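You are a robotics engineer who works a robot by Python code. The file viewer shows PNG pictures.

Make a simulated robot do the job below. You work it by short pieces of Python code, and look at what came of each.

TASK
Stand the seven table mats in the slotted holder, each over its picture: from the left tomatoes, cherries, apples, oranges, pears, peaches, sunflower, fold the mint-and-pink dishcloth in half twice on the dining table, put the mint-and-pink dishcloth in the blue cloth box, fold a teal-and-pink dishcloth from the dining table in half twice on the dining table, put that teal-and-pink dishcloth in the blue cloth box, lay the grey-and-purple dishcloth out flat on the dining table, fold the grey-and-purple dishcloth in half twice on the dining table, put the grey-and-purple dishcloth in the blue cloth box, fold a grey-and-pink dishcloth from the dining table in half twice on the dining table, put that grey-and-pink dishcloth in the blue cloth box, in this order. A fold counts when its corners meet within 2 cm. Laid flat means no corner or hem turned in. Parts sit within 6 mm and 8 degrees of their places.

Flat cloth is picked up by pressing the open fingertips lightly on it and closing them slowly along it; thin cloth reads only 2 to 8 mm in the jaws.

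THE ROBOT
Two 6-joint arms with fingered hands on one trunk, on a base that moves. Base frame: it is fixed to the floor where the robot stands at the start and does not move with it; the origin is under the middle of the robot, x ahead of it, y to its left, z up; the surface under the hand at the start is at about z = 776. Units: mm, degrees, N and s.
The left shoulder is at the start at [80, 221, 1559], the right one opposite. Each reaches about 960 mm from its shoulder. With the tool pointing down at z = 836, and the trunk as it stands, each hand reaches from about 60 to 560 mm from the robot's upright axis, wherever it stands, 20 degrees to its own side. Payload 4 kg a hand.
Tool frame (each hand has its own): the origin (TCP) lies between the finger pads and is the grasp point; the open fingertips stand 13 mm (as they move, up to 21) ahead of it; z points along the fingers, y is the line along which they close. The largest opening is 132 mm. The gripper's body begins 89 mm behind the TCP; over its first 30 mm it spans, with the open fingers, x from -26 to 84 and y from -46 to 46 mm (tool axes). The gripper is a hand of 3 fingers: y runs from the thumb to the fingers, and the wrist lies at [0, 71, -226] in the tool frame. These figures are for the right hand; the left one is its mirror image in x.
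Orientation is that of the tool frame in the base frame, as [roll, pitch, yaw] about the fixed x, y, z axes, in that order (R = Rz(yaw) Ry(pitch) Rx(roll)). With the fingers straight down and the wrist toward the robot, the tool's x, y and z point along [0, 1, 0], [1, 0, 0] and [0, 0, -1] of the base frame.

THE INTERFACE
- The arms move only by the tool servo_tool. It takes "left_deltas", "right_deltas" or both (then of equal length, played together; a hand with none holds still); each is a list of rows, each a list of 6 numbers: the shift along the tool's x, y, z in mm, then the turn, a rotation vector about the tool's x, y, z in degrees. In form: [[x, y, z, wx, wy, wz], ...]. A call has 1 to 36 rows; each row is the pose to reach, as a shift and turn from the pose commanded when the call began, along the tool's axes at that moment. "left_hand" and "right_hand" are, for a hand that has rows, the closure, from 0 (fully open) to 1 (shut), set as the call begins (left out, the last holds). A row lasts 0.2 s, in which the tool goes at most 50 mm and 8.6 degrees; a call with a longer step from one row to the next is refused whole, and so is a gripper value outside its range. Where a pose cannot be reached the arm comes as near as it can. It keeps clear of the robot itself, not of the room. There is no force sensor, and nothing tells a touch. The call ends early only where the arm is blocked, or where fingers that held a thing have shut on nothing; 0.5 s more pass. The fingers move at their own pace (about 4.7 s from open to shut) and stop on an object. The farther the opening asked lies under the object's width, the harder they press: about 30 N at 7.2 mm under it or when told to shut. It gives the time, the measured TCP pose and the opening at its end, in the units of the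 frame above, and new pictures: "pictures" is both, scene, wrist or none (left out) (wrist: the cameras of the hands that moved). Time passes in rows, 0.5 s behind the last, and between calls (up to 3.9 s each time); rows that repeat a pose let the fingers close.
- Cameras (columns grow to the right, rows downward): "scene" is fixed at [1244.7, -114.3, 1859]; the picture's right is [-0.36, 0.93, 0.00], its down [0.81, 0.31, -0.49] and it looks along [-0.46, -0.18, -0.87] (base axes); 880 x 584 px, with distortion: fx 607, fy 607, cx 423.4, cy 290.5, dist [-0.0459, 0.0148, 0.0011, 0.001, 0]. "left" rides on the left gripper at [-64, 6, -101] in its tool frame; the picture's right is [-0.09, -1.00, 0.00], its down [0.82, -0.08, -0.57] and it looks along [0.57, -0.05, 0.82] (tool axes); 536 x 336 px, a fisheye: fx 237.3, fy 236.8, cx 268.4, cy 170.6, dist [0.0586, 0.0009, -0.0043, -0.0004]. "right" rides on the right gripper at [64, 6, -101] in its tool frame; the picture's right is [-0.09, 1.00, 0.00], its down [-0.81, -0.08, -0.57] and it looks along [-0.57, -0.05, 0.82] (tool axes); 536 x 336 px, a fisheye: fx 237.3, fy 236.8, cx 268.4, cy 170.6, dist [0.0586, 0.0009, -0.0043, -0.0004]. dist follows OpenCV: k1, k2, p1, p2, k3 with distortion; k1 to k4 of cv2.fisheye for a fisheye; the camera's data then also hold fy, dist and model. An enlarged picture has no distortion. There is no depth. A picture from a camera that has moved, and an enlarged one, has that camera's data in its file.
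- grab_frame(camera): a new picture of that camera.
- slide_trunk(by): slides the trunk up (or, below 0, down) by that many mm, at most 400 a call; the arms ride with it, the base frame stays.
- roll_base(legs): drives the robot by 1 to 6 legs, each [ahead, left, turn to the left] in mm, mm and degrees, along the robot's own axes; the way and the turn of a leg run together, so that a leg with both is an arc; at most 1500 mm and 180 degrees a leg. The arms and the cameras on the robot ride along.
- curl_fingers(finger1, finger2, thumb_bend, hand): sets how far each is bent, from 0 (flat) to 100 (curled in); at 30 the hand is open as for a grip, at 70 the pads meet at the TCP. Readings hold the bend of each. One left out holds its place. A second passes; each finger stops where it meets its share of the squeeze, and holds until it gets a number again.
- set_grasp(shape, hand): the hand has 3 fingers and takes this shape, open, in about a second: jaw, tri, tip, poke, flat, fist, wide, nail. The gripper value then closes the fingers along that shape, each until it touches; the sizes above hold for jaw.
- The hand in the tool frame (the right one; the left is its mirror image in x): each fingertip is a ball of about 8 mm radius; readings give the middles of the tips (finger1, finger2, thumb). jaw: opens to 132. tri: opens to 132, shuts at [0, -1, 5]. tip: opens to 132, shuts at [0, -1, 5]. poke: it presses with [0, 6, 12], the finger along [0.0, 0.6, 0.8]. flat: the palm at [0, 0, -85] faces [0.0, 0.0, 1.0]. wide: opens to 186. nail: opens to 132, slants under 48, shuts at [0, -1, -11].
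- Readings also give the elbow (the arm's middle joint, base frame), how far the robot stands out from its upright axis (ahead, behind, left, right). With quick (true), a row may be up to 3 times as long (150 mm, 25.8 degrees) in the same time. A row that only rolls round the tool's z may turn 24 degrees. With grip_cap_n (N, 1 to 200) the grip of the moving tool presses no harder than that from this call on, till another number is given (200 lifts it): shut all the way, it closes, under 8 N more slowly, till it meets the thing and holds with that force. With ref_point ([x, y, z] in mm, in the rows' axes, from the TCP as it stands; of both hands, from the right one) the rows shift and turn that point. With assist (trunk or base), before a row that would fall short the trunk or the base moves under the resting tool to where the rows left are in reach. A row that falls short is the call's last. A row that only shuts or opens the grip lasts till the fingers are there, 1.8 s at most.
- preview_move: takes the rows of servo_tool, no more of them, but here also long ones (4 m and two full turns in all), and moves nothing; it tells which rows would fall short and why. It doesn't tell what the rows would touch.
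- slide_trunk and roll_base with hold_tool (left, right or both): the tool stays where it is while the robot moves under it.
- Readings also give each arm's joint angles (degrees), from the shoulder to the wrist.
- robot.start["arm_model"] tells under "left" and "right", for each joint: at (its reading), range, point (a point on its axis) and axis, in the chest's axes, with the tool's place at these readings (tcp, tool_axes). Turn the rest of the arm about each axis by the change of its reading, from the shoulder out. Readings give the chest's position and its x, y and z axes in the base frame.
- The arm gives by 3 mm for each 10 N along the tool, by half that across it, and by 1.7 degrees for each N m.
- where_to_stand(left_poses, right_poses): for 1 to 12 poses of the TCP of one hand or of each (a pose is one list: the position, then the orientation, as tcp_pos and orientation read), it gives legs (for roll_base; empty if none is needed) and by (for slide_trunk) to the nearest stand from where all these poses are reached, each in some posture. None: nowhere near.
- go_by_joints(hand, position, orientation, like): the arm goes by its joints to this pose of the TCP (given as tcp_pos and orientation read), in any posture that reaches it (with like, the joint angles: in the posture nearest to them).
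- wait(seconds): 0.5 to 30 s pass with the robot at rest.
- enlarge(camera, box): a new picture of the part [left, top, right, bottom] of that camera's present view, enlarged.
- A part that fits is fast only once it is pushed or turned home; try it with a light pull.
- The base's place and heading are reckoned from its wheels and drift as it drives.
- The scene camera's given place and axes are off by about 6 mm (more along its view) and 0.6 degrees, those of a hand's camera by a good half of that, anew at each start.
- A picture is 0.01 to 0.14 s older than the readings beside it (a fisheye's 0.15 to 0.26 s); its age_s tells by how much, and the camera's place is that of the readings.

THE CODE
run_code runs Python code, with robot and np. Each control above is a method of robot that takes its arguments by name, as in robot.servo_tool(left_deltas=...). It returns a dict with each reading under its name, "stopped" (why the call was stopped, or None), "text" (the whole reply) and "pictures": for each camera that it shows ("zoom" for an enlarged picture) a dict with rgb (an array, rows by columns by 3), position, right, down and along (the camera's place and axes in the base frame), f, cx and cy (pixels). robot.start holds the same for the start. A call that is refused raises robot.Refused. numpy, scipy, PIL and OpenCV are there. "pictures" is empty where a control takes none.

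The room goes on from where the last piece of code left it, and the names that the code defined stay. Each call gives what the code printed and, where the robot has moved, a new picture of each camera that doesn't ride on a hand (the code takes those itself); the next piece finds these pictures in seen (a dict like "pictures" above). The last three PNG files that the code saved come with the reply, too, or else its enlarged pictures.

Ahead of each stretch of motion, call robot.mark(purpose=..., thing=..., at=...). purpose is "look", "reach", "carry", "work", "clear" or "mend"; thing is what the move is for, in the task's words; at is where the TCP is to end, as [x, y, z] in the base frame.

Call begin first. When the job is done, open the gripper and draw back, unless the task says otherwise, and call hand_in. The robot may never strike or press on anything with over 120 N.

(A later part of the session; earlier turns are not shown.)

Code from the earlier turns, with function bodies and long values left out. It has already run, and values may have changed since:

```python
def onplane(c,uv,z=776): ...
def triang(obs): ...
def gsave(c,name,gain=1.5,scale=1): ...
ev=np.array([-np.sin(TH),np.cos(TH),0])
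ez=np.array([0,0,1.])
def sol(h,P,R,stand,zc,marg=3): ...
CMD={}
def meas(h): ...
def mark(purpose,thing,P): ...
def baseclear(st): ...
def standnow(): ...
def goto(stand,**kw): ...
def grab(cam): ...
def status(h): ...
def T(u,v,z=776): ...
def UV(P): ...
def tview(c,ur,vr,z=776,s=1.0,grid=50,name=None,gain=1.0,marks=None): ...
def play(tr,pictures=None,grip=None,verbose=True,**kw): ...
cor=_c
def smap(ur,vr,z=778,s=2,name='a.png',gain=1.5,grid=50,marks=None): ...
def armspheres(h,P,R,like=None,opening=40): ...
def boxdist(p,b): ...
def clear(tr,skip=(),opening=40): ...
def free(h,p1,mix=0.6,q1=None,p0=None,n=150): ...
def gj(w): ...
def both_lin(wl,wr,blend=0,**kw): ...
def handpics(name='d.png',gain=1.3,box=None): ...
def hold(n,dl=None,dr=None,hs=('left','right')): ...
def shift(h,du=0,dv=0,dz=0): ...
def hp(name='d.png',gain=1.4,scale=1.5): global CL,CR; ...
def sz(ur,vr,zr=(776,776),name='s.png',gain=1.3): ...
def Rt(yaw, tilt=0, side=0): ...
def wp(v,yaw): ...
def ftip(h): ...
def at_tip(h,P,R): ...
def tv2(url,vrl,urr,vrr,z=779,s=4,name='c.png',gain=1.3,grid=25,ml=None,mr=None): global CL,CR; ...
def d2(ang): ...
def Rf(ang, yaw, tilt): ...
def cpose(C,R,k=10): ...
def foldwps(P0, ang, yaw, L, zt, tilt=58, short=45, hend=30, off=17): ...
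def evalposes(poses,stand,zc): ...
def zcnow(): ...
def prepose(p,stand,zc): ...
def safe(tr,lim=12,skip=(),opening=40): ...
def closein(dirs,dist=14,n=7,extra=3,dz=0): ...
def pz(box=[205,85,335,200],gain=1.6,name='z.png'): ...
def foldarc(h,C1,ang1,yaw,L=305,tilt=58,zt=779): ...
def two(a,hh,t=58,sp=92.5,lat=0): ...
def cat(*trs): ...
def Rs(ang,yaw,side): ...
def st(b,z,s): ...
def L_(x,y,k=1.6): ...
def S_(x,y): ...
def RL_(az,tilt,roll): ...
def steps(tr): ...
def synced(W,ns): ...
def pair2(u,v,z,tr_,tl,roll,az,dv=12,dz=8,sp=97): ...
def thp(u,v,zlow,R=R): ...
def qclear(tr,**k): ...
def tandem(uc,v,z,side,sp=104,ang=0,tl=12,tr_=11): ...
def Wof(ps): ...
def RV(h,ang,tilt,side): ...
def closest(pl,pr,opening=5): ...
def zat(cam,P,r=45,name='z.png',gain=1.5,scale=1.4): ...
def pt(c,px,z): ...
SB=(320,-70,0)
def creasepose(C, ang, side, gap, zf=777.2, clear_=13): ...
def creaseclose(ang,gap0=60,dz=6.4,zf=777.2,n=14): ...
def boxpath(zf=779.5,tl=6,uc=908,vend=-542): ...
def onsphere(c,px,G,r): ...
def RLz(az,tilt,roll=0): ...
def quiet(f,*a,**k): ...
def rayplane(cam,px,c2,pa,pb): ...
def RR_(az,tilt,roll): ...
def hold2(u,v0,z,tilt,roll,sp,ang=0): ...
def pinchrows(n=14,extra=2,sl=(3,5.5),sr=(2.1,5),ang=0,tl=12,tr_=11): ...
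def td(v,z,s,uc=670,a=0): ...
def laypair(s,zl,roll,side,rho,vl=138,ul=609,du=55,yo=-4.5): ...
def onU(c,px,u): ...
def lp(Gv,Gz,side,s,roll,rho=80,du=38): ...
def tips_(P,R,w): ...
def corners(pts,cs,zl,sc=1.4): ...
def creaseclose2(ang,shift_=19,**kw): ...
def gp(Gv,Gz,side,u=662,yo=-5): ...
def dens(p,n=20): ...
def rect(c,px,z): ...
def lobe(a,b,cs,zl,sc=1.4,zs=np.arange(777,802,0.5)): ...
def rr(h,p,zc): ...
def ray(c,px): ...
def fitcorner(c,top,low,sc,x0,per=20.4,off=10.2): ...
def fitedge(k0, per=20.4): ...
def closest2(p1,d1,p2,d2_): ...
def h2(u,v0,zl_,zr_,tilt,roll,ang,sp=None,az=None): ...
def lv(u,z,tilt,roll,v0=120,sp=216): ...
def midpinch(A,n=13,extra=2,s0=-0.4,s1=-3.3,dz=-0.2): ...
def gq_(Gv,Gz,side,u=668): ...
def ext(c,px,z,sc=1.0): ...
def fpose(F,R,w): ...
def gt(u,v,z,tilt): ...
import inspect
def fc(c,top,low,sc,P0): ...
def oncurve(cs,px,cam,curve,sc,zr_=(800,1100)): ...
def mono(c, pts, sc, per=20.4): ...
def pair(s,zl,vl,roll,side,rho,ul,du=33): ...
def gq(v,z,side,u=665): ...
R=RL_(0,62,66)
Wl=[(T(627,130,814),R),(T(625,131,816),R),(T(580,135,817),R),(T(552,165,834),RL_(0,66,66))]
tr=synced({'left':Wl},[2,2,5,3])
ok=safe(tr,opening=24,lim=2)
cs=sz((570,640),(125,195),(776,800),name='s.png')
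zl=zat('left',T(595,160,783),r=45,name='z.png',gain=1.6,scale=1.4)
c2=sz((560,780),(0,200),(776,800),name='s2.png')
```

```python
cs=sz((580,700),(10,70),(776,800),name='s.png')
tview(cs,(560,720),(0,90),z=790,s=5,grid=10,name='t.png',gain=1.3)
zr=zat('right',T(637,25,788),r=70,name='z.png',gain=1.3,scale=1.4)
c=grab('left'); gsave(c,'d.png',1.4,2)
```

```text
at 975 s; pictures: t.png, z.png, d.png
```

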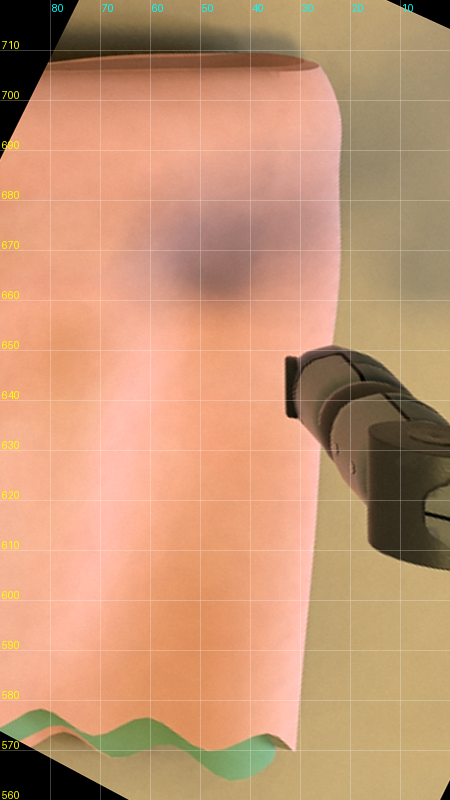

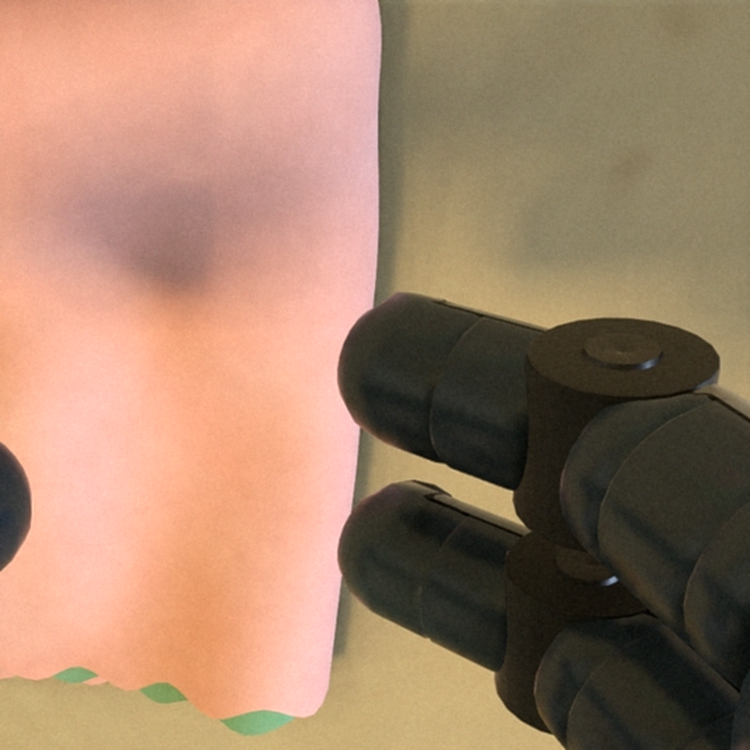

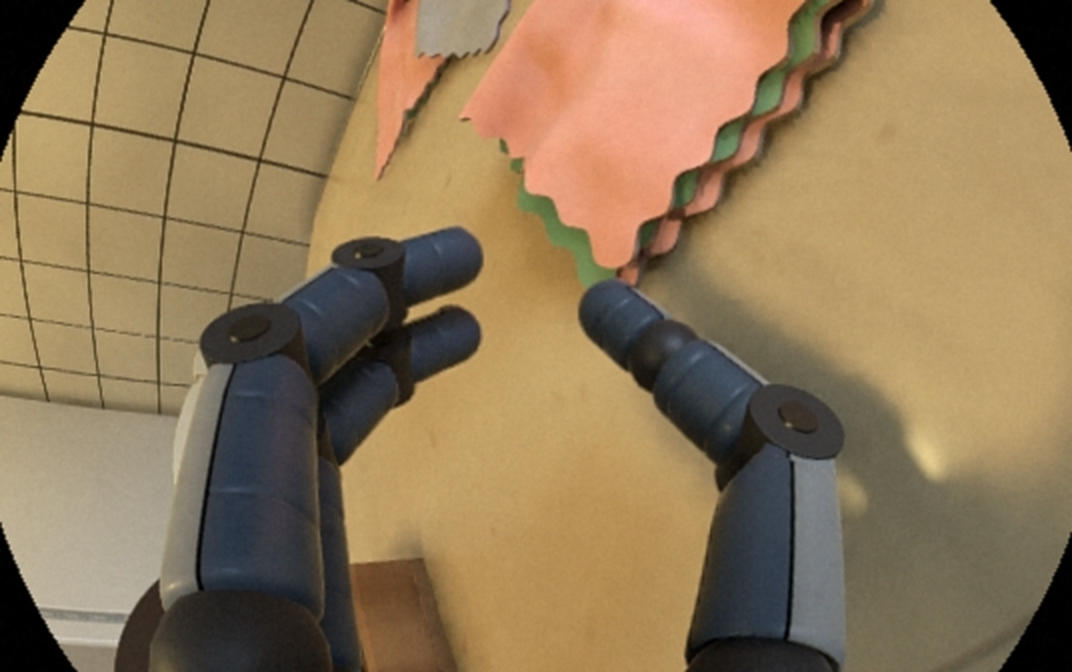

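```python
print([UV(np.ravel(onplane(zr,np.array(p)/1.4,784))).round(1) for p in [(380,60),(376,290),(352,490),(330,690)]])
ang=-4.5; G0=48
pc=creasepose((636,25),ang,8.0,G0,clear_=14); print(UV(pc[0]),tips_(*pc,G0-17))
def creaseclose3(ang,gap0,dz=6.4,zf=777.2,n=9,rate=4.2):
    rows=[]; b=d2(ang+90)
    for i in range(n):
        g=max(23,gap0-rate*(i+1)); sd=np.degrees(np.arcsin(dz/g))
        R=Rs(ang,-90,sd); f=np.array([0,g/2-1,5.0]); P=CMD['right'][0].copy()+b*(gap0-g)/2; P[2]=zf+8-(R@f)[2]
        rows.append((P,R))
    return {'right':rows}
tr=synced({'right':[(pc[0]+24*ez,pc[1]),(pc[0]+5*ez,pc[1]),pc]},[3,2,2]); ok=safe(tr,opening=32,lim=2); print(ok)
mark('reach','teal-and-pink dishcloth',pc[0])
if ok: r=play(tr,grip={'right':gj(G0-17)}); status('right')
zr=zat('right',T(637,35,788),r=90,name='z.png',gain=1.3,scale=1.4)
```

```text
[array([689.6,  21.5, 784. ]), array([654.4,  21.7, 784. ]), array([616. ,  25.6, 784. ]), array([567. ,  30.2, 784. ])]
[636.7  33.5 793.4] [array([646.9,  10.1, 785.2]), array([622.9,  12. , 785.2]), array([638.6,  58.3, 792.9])]
clear: {'table left': 25, 'table right': 32}
True
right at [636.1  33.2 794.8] err [-0.5 -0.4  1.4] ang [-0.1  0.   0. ] w 31.9 t 976.9
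right tips [[11.8, 22.4, 4.6], [-12.0, 24.0, 4.8], [0.1, -25.1, 4.1]] low z [779.2 778.7 785.2] bend [61.0, 61.0, 60.0]
at 977 s; pictures: scene, z.png
```

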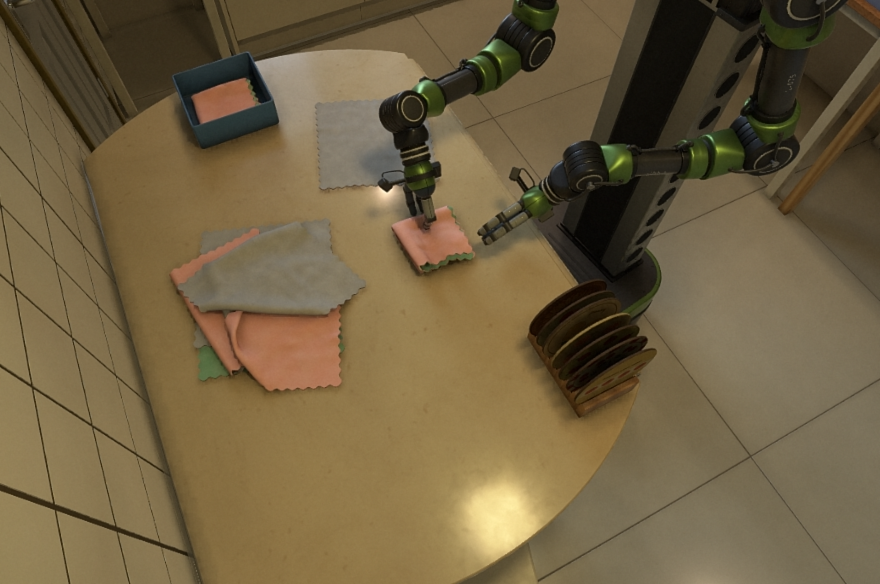

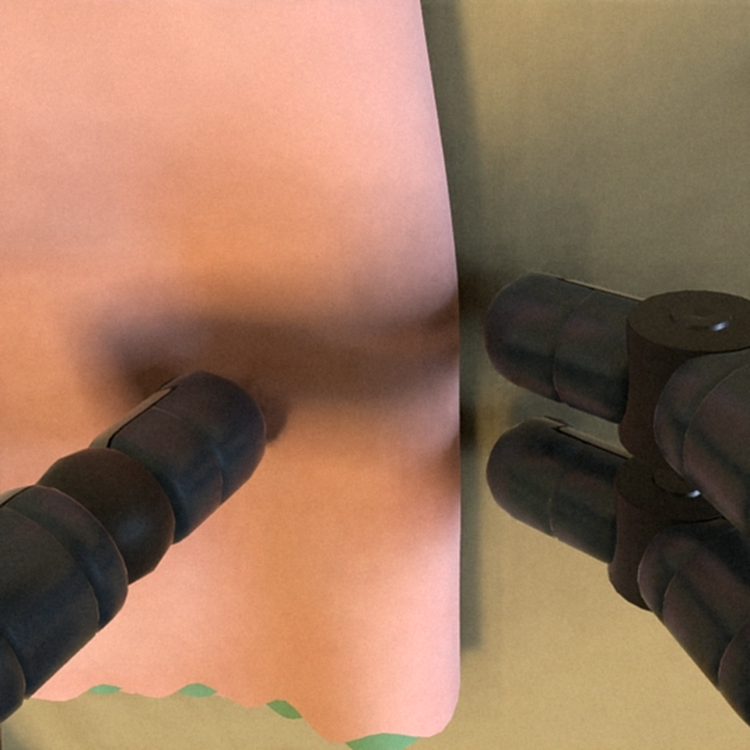

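```python
r=play(creaseclose3(ang,G0,n=9),grip={'right':1},grip_cap_n=7); status('right')
zr=zat('right',T(637,45,792),r=90,name='z.png',gain=1.3,scale=1.4)
cs=sz((560,780),(0,200),(776,800),name='s.png')
```

```text
right at [637.5  45.5 794. ] err [-0.2 -0.5  1.1] ang [ 0.1  0.2 -0.1] w 0.0 t 979.2
right tips [[11.6, 5.7, 5.5], [-11.5, 6.1, 6.7], [-0.2, -14.1, 5.2]] low z [779.2 777.8 784. ] bend [71.0, 71.0, 68.0]
at 979 s; pictures: scene, z.png, s.png
```

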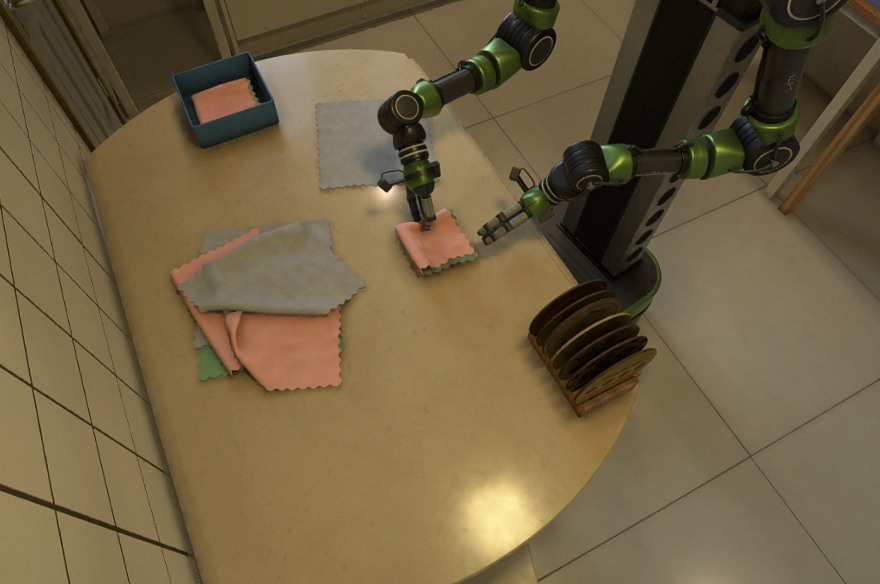

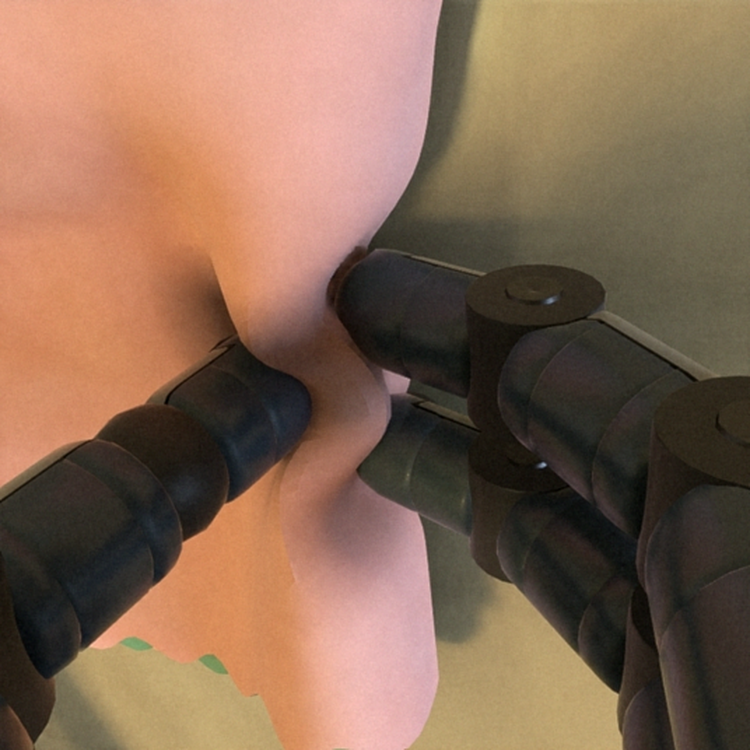

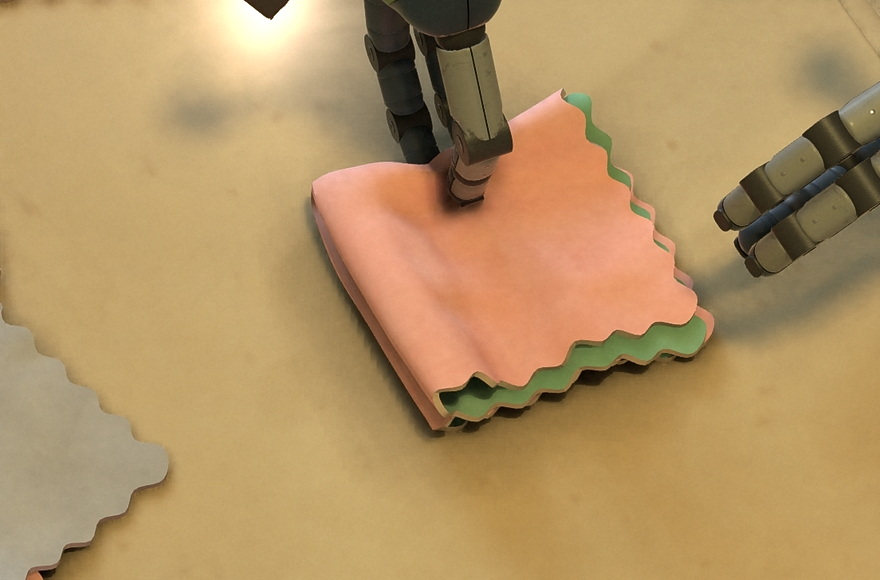

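```python
Wr=[(T(638,58,822),Rs(ang,-90,12)),(T(645,92,885),Rs(ang/2,-90,6)),(T(655,100,950),Rs(0,-90,3))]
tr=synced({'right':Wr},[3,3,3]); print(safe(tr,opening=10))
pp=prepose(boxpath()[0],SB,zcnow())
mark('carry','teal-and-pink dishcloth',boxpath(zf=791)[-1][0])
r=play(tr,grip={'right':1},grip_cap_n=12); status('right'); print(UV(pp[0]))
```

```text
clear: {'table left': 27, 'table right': 28}
True
right at [654.7  99.5 950.4] err [-0.3 -0.5  0.4] ang [ 0.1 -0.  -0. ] w 0.0 t 981.6
right tips [[11.6, 5.7, 5.5], [-11.5, 6.1, 6.7], [0.1, -13.3, 4.9]] low z [936.6 935.4 937.2] bend [70.0, 71.0, 69.0]
[ 731.3 -126.   925. ]
at 982 s; pictures: scene
```

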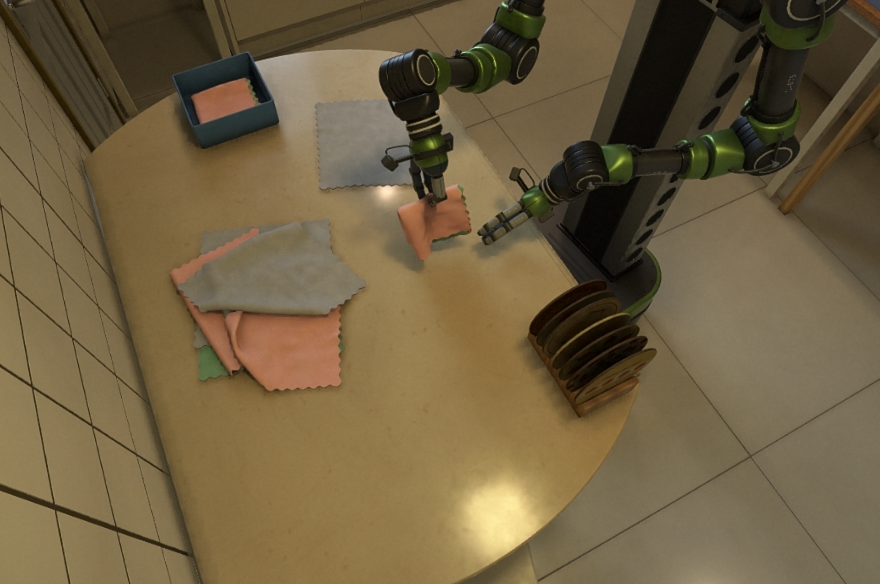

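```python
c=grab('left'); gsave(c,'d.png',1.4,2)
zl=zat('left',T(590,110,850),r=80,name='z.png',gain=1.5,scale=1.4)
cs=sz((560,760),(40,180),(800,960),name='s.png')
```

```text
at 982 s; pictures: d.png, z.png, s.png
```

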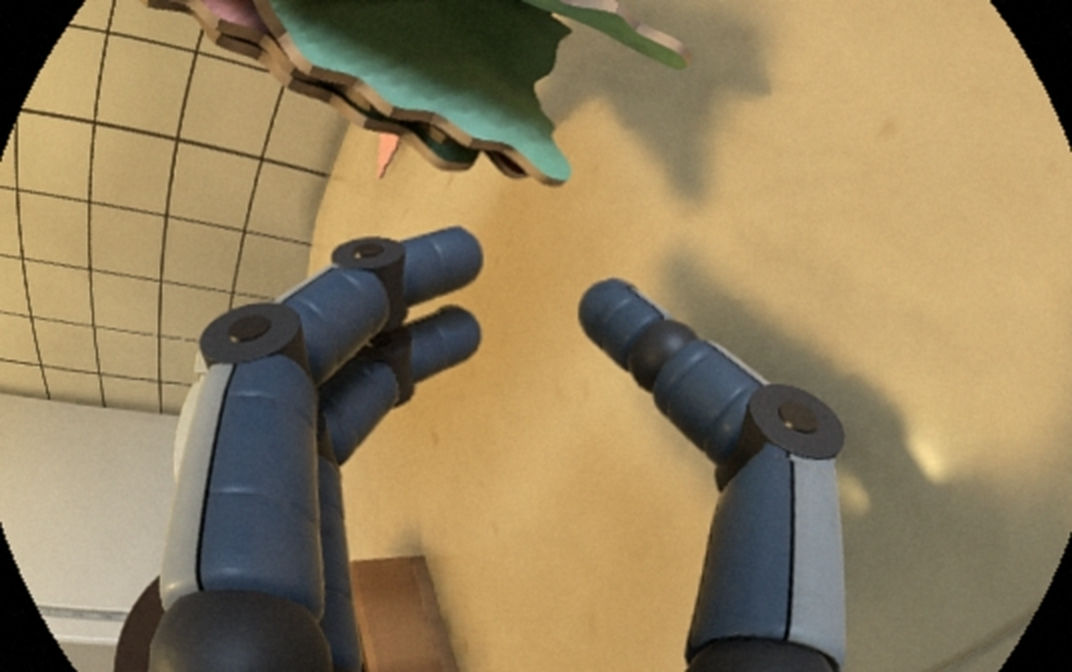

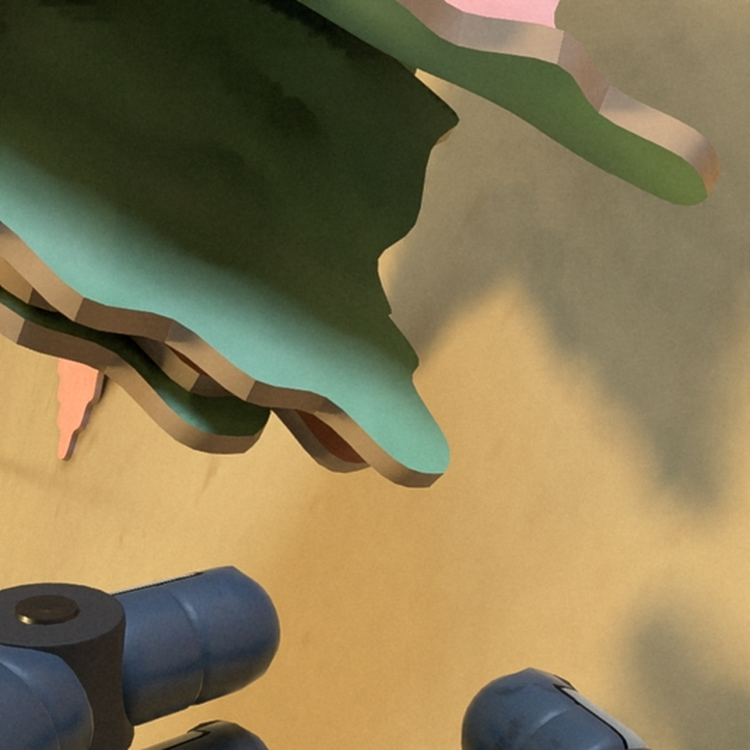

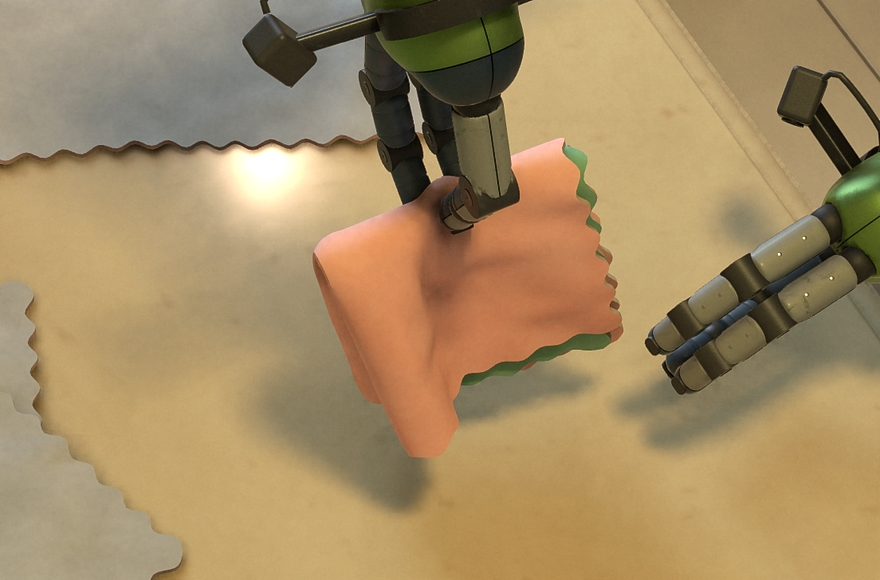

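```python
for nm,a,b in [('L1',(618,325),(215,452)),('L2',(604,346),(345,471)),('L3',(622,336),(415,487))]:
    P,res=triang([(cs,np.array(a,float)),(zl,np.array(b)/1.4)]); print(nm,UV(P).round(1),np.round(res,1))
for u in (575,585,595): print(u,[onU(zl,np.array(p)/1.4,u).round(0).tolist() for p in [(235,452),(350,470),(425,486),(705,200)]])
cb=sz((810,1020),(-600,-385),(776,850),name='s.png')
tview(cb,(800,1030),(-610,-380),z=792,s=3.5,grid=20,name='t.png',gain=1.5);
```

```text
L1 [582.1 147.8 856.4] [0.8 0.8]
L2 [586.1 144.4 836.4] [0.3 0.3]
L3 [573.9 139.8 832.5] [1.1 1.1]
575 [[575.0, 144.0, 857.0], [575.0, 140.0, 842.0], [575.0, 138.0, 831.0], [575.0, 94.0, 817.0]]
585 [[585.0, 147.0, 853.0], [585.0, 143.0, 837.0], [585.0, 141.0, 824.0], [585.0, 93.0, 809.0]]
595 [[595.0, 150.0, 849.0], [595.0, 146.0, 831.0], [595.0, 144.0, 817.0], [595.0, 91.0, 801.0]]
at 982 s; pictures: s.png, t.png
```

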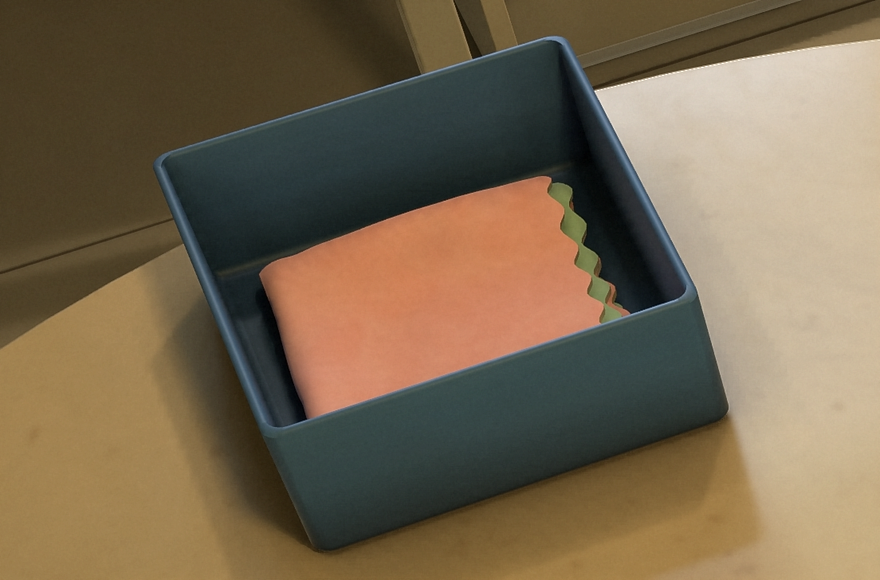

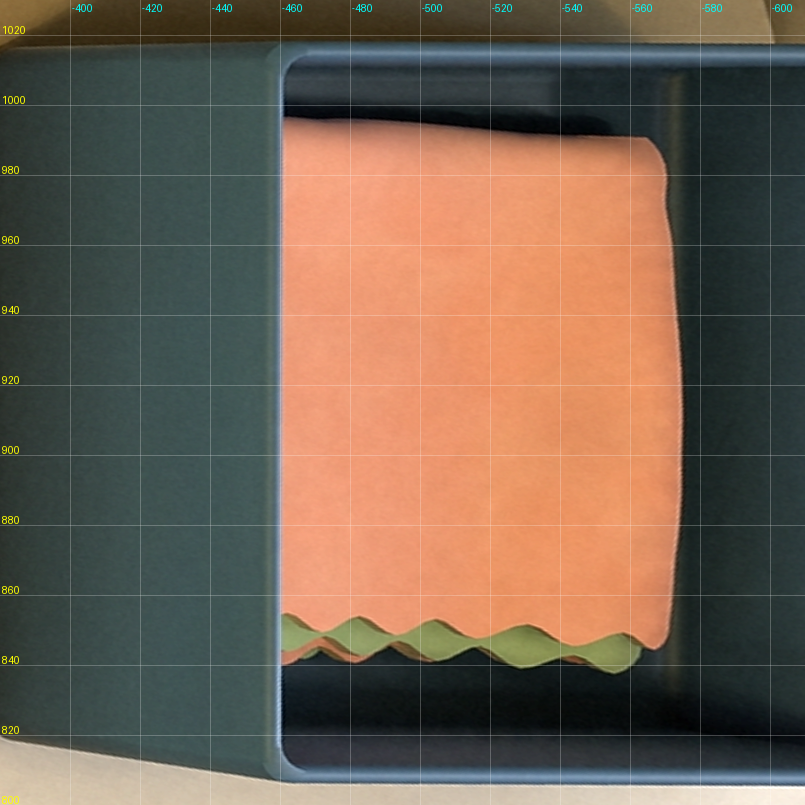

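```python
pp=prepose(boxpath()[0],SB,zcnow()); pp=(pp[0]+18*ez,pp[1])
pl=prepose((T(835,105,930),Rf(0,63,12)),SB,zcnow()); print(UV(pl[0]))
tr=synced({'right':[pp],'left':[pl]},[10]); ok=safe(tr,opening=46); print(ok)
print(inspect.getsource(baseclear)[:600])
```

```text
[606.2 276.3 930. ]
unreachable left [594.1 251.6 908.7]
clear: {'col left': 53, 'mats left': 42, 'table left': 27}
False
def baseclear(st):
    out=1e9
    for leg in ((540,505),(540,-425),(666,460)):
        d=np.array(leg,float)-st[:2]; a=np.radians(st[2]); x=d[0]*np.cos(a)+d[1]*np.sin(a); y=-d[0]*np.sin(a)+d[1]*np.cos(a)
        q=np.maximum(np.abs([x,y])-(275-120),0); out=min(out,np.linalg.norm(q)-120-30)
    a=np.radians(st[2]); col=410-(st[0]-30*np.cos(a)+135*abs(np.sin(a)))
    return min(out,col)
at 982 s; pictures: none, as the robot has not moved
```

```python
for tl,P in [(25,(835,100,930)),(32,(835,100,930)),(25,(840,70,920)),(40,(830,90,930))]:
    pl=prepose((T(*P),Rf(0,63,tl)),SB,zcnow()); q=sol('left',*pl,standnow(),zcnow()); print(tl,P,None if q is None else np.round(q))
for yw in (63,40,90,-27,-117):
  for tl in (0,10):
    q=sol('left',T(850,105,792),Rf(0,yw,tl),np.array(SB,float),zcnow()); print(yw,tl,None if q is None else np.round(q))
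cs=sz((780,1200),(-130,330),(776,800),name='s.png'); tview(cs,(780,1000),(-120,220),z=780,s=3,grid=20,name='t.png',gain=1.3);
```

```text
25 (835, 100, 930) None
32 (835, 100, 930) [   2.   -1.  121.   37. -107.   67.]
25 (840, 70, 920) [  -3.    4.  116.   37. -109.   74.]
40 (830, 90, 930) [  0.  -7. 125.  36. -98.  62.]
63 0 None
63 10 [   2.   10.   88.   36. -107.   66.]
40 0 None
40 10 None
90 0 [  3.  11.  86.  41. -97.  92.]
90 10 [  3.   5.  93.  41. -91.  86.]
-27 0 None
-27 10 None
-117 0 [ -15.    8.   90.  -39.  -88. -105.]
-117 10 [-16.   3.  95. -43. -81. -97.]
at 982 s; pictures: s.png, t.png
```

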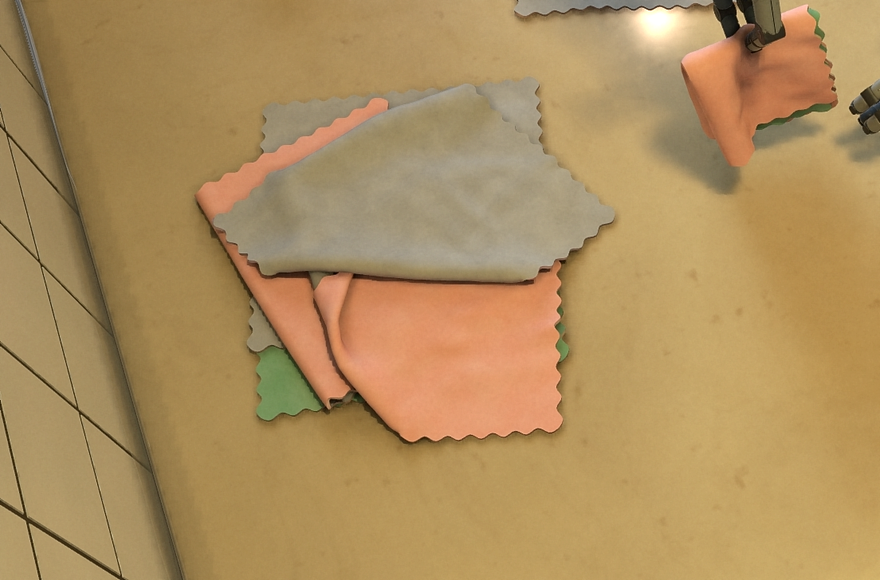

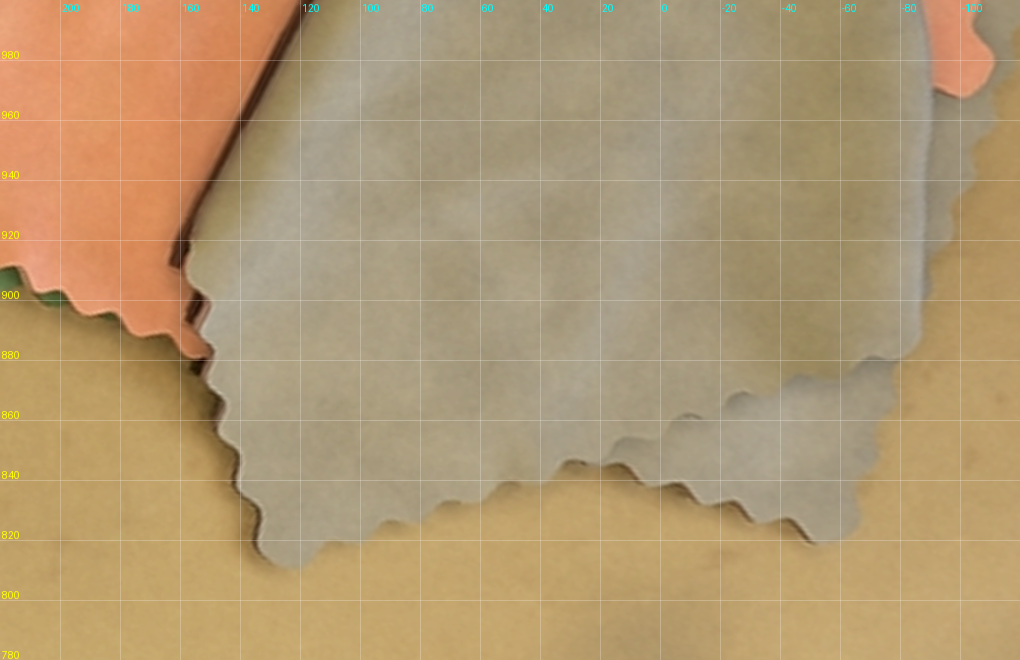

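```python
pl=prepose((T(832,85,925),Rf(0,80,24)),SB,zcnow())
tr=synced({'right':[pp],'left':[pl]},[10]); ok=safe(tr,opening=46); print(ok)
mark('carry','teal-and-pink dishcloth',boxpath(zf=791)[-1][0])
if ok:
    r=play(tr,grip={'left':gj(40)},grip_cap_n=12)
    r=goto(SB)
    print(UV(meas('right')[0]),UV(meas('left')[0]))
```

```text
clear: {'col left': 52, 'mats left': 57, 'table left': 27}
True
right at [ 730.7 -126.8  943.7] err [-0.6 -0.7  0.7] ang [-0.   0.1 -0. ] w 0.0 t 985.6
left at [605.4 255.3 925.7] err [-0.4 -0.8  0.7] ang [-0.1  0.1  0.3] w 40.3 t 985.6
stand [315.2 -66.4   0.2] stopped None t 988.1
[ 903.  -310.5  943.8] [826.8  84.4 925.9]
at 988 s; pictures: scene
```

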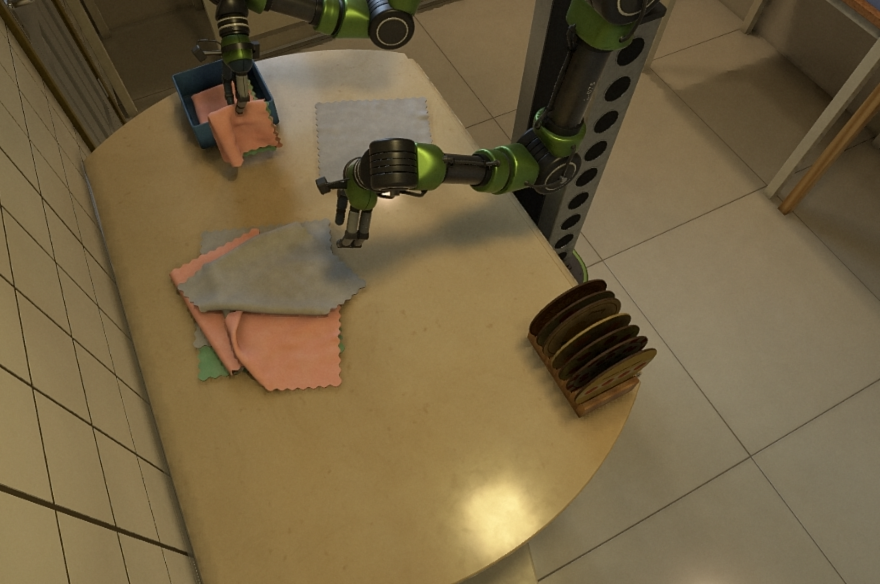

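```python
c=grab('right'); gsave(c,'d.png',1.4,2); CR=c
tview(c,(790,1030),(-610,-330),z=848,s=3,grid=20,name='t.png',gain=1.4)
cs=sz((810,1020),(-600,-250),(776,950),name='s.png')
```

```text
at 990 s; pictures: d.png, t.png, s.png
```

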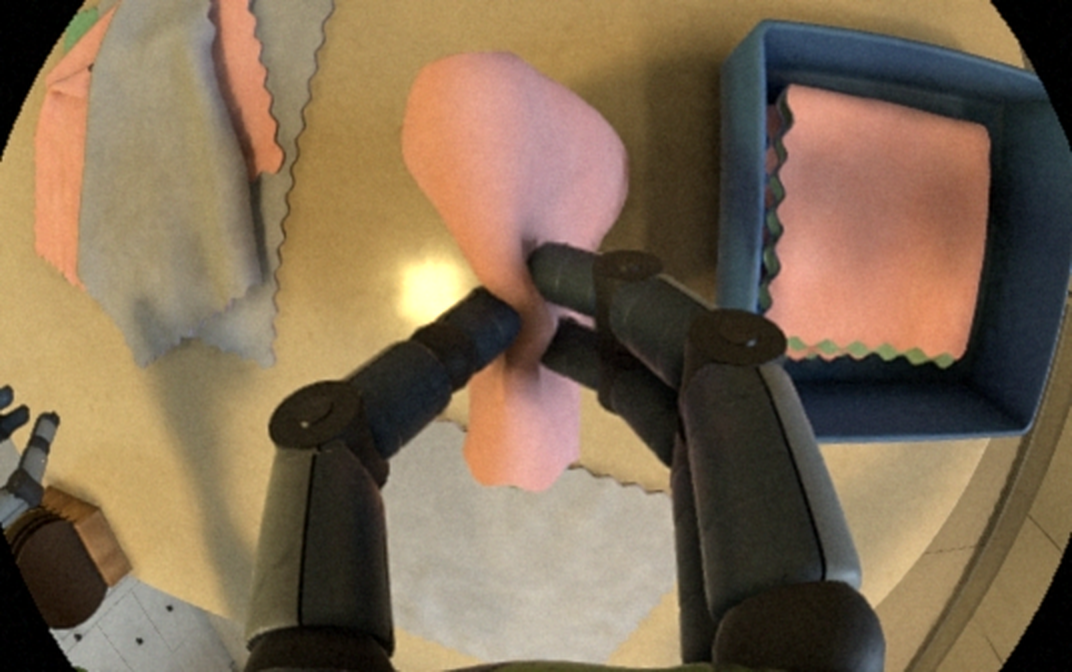

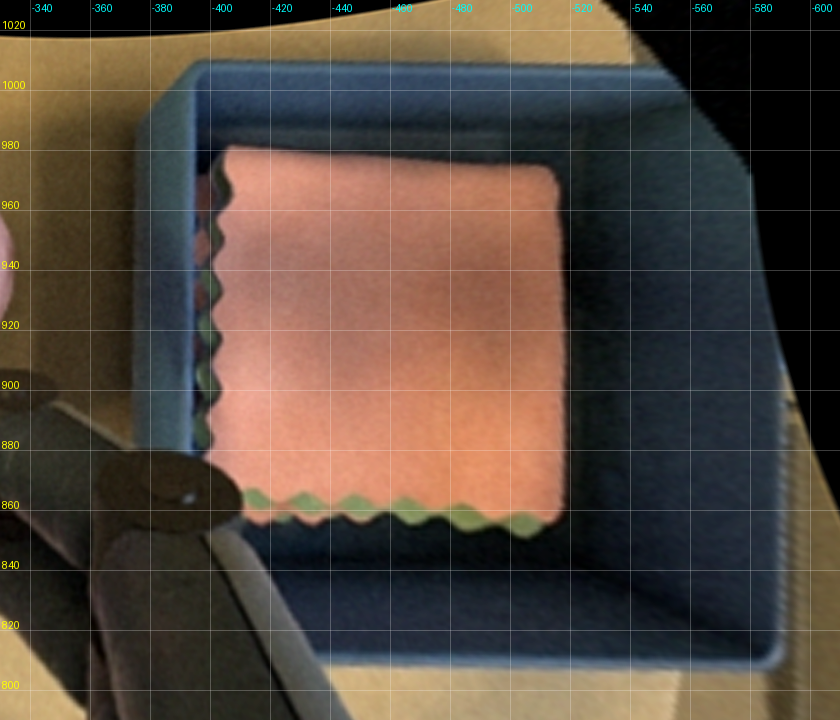

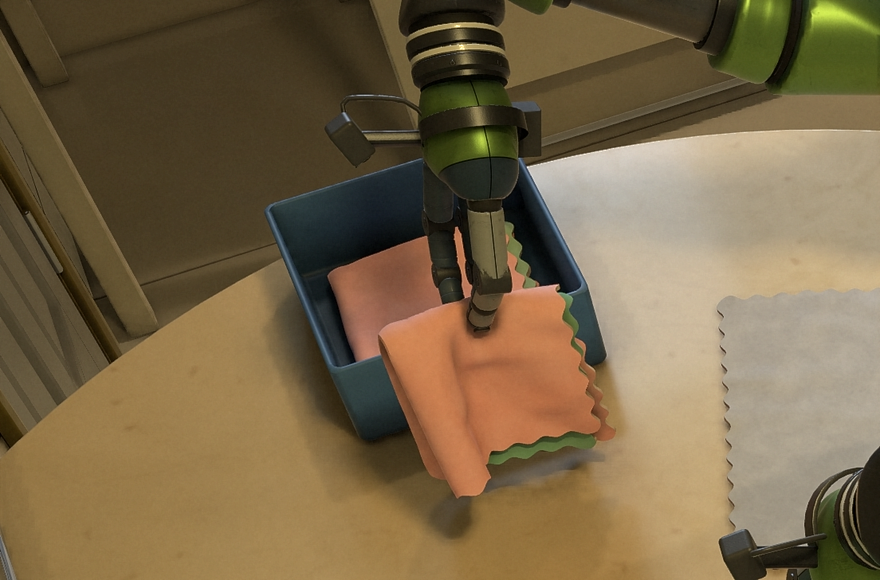

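```python
W=boxpath(zf=792)[1:]
tr=synced({'right':W},[4,4,4,5]); print(safe(tr,opening=10,skip=('box right',)))
r=play(tr)
c=grab('right'); gsave(c,'d.png',1.5,2)
zr=zat('right',T(840,-418,800),r=50,name='z.png',gain=1.8,scale=1.4)
```

```text
clear: {'box right': -20}
False
right at [ 908.8 -542.5  819.5] err [ 0.8 -0.5 -0.5] ang [ 0.3  0.1 -0.2] w 0.0 t 994.0
at 994 s; pictures: scene, d.png, z.png
```

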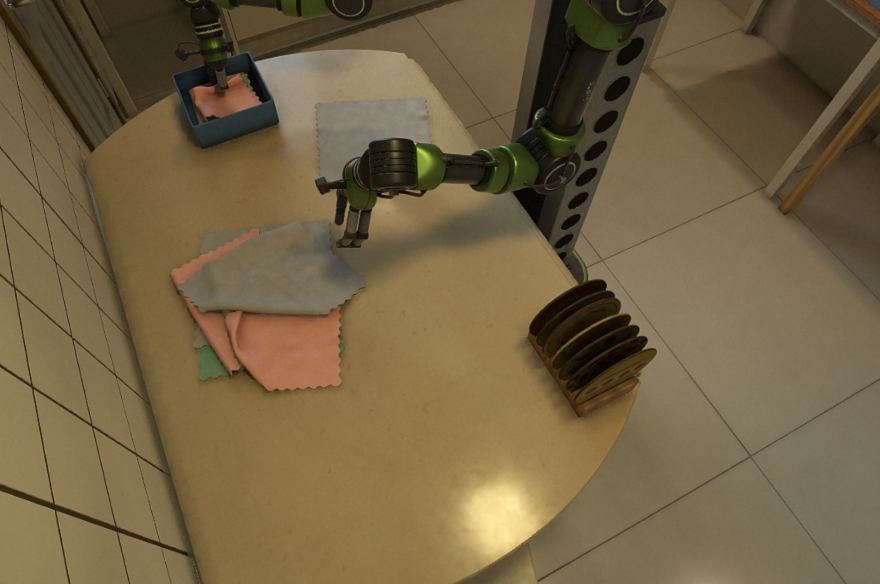

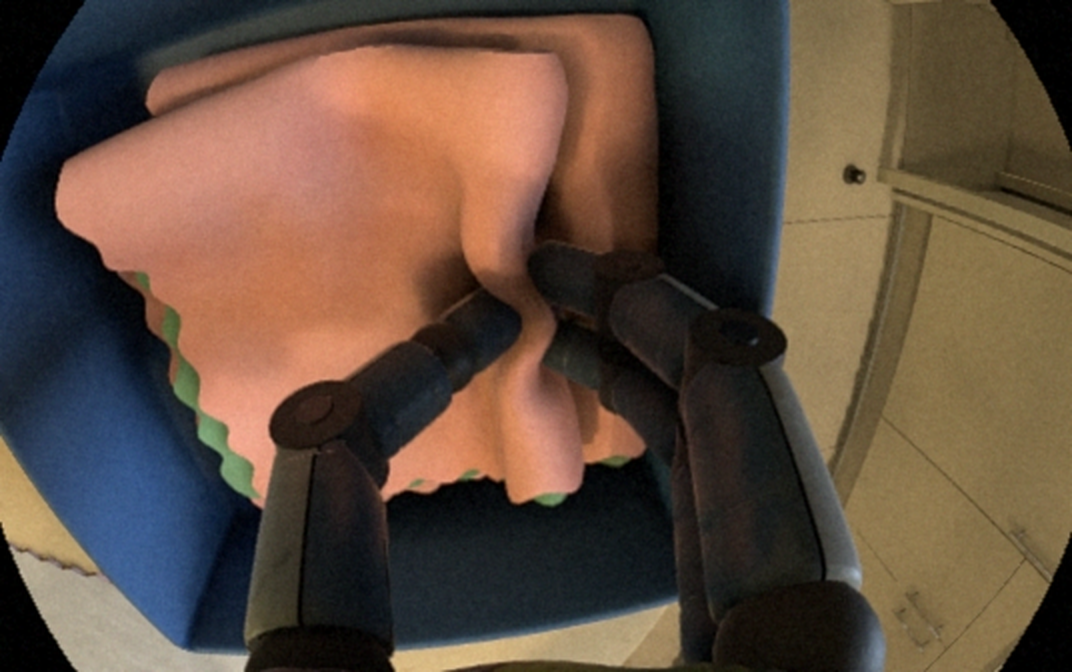

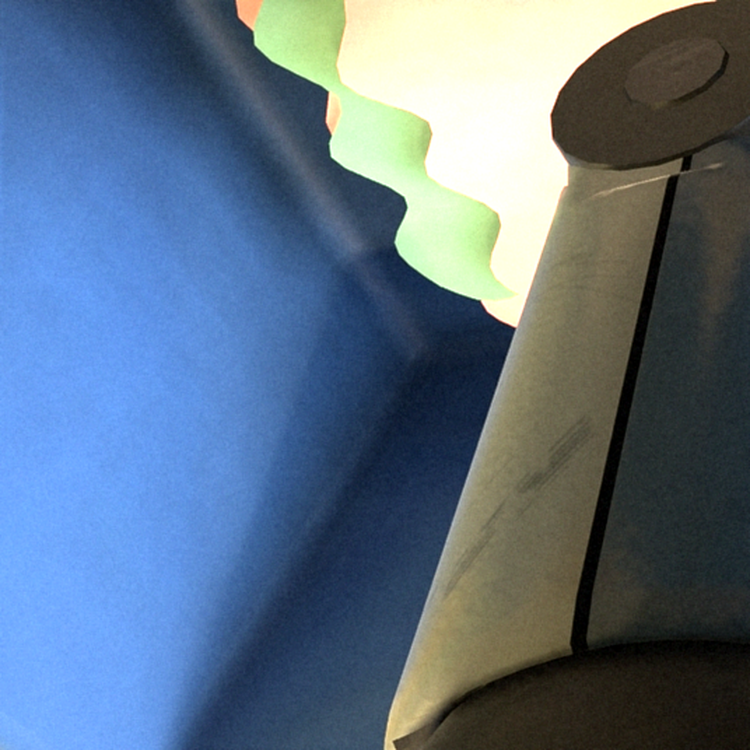

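```python
zr=zat('right',T(855,-425,802),r=45,name='z.png',gain=1.15,scale=1.4)
tview(cor(c,'right') if False else c,(820,1000),(-580,-395),z=803,s=4.5,grid=10,name='t.png',gain=1.3)
cs=sz((820,900),(-570,-440),(790,830),name='s.png',gain=1.6)
```

```text
at 994 s; pictures: z.png, t.png, s.png
```

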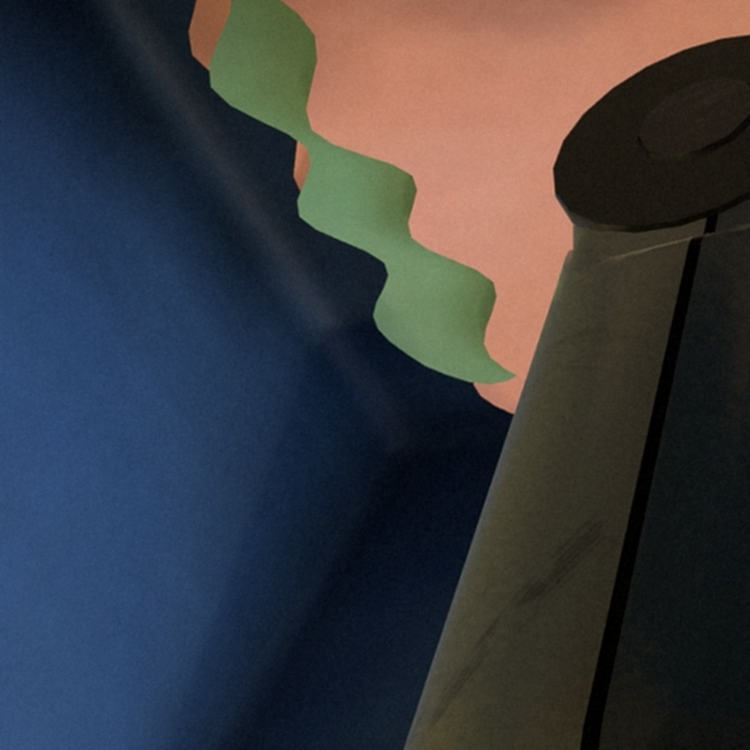

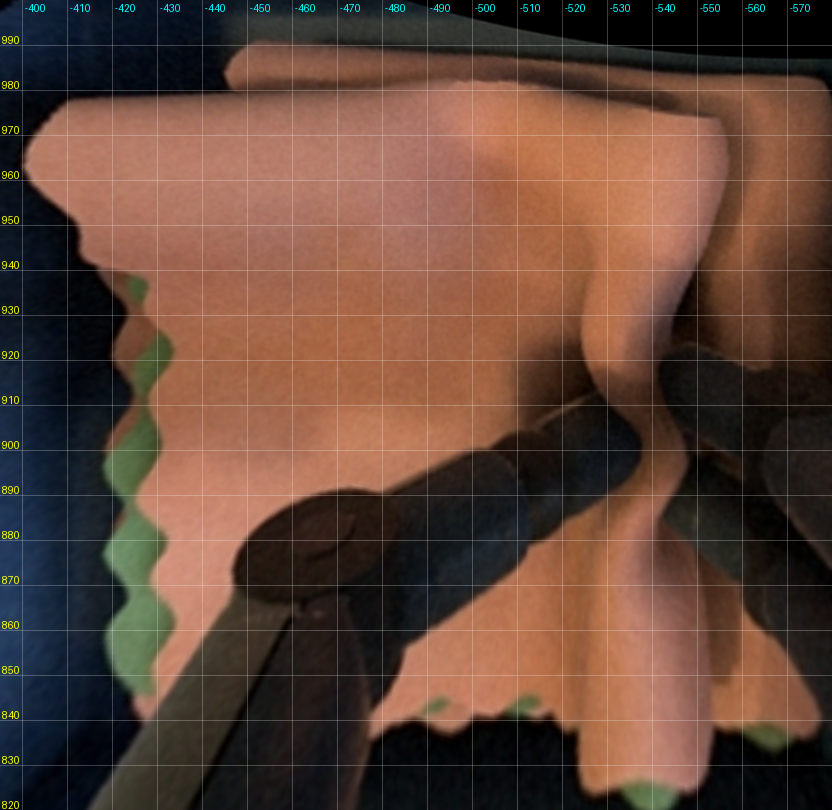

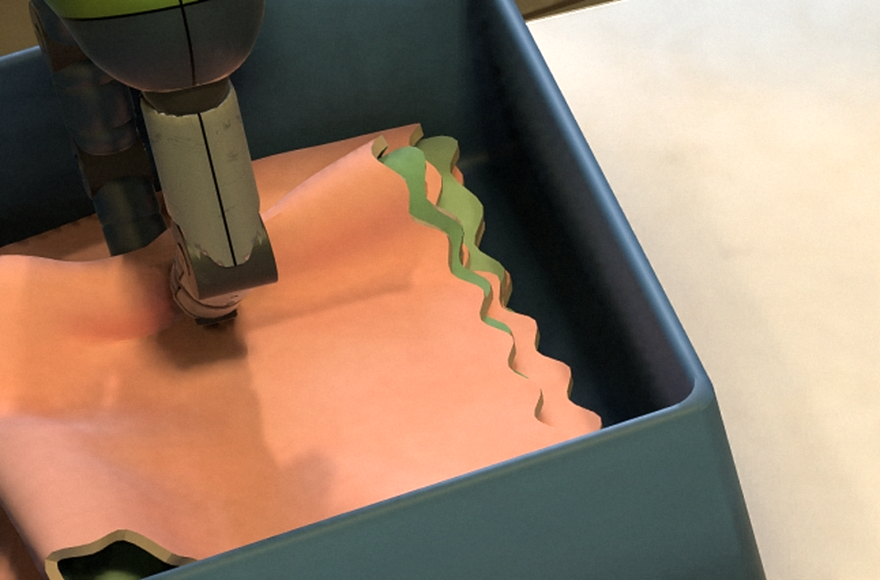

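```python
P0,R0=CMD['right']
W=[(P0+8*ev+8*ez,R0),(P0+12*ev+18*ez,R0),(T(902,-500,872),Rt(-90,12,-8)),(T(890,-465,912),Rt(-90,20,-6))]
tr=synced({'right':W},[4,2,3,3]); print(safe(tr,opening=30,skip=('box right',)))
mark('clear','teal-and-pink dishcloth',W[-1][0])
r=play(tr,grip={'right':gj(30)})
```

```text
clear: {'box right': -20}
False
right at [ 890.7 -464.6  911.2] err [ 0.7  0.4 -0.8] ang [ 0.1 -0.4  0.1] w 30.7 t 997.7
at 998 s; pictures: scene
```

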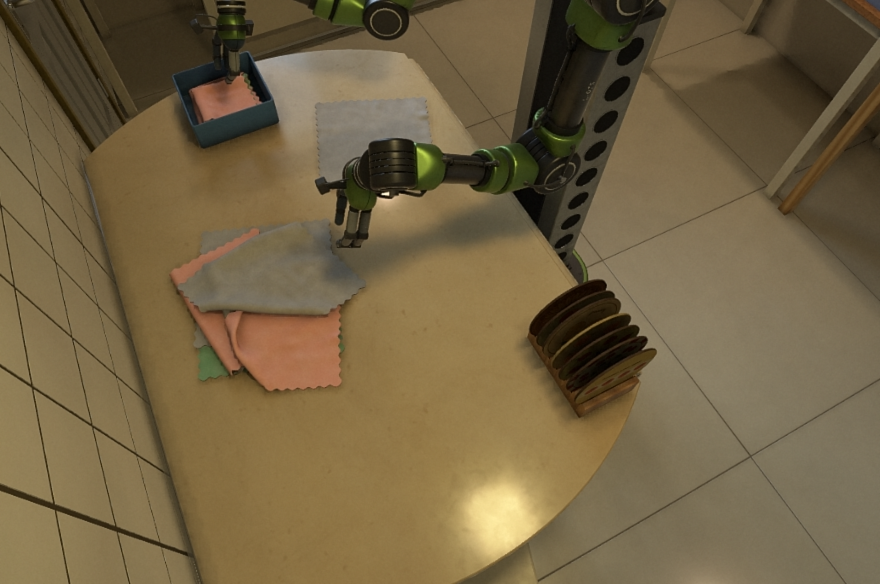

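```python
c=grab('right'); gsave(c,'d.png',1.5,2)
zr=zat('right',T(845,-425,802),r=35,name='z.png',gain=1.4,scale=1.4)
cs=sz((820,1010),(-590,-400),(790,850),name='s.png',gain=1.6)
```

```text
at 998 s; pictures: d.png, z.png, s.png
```

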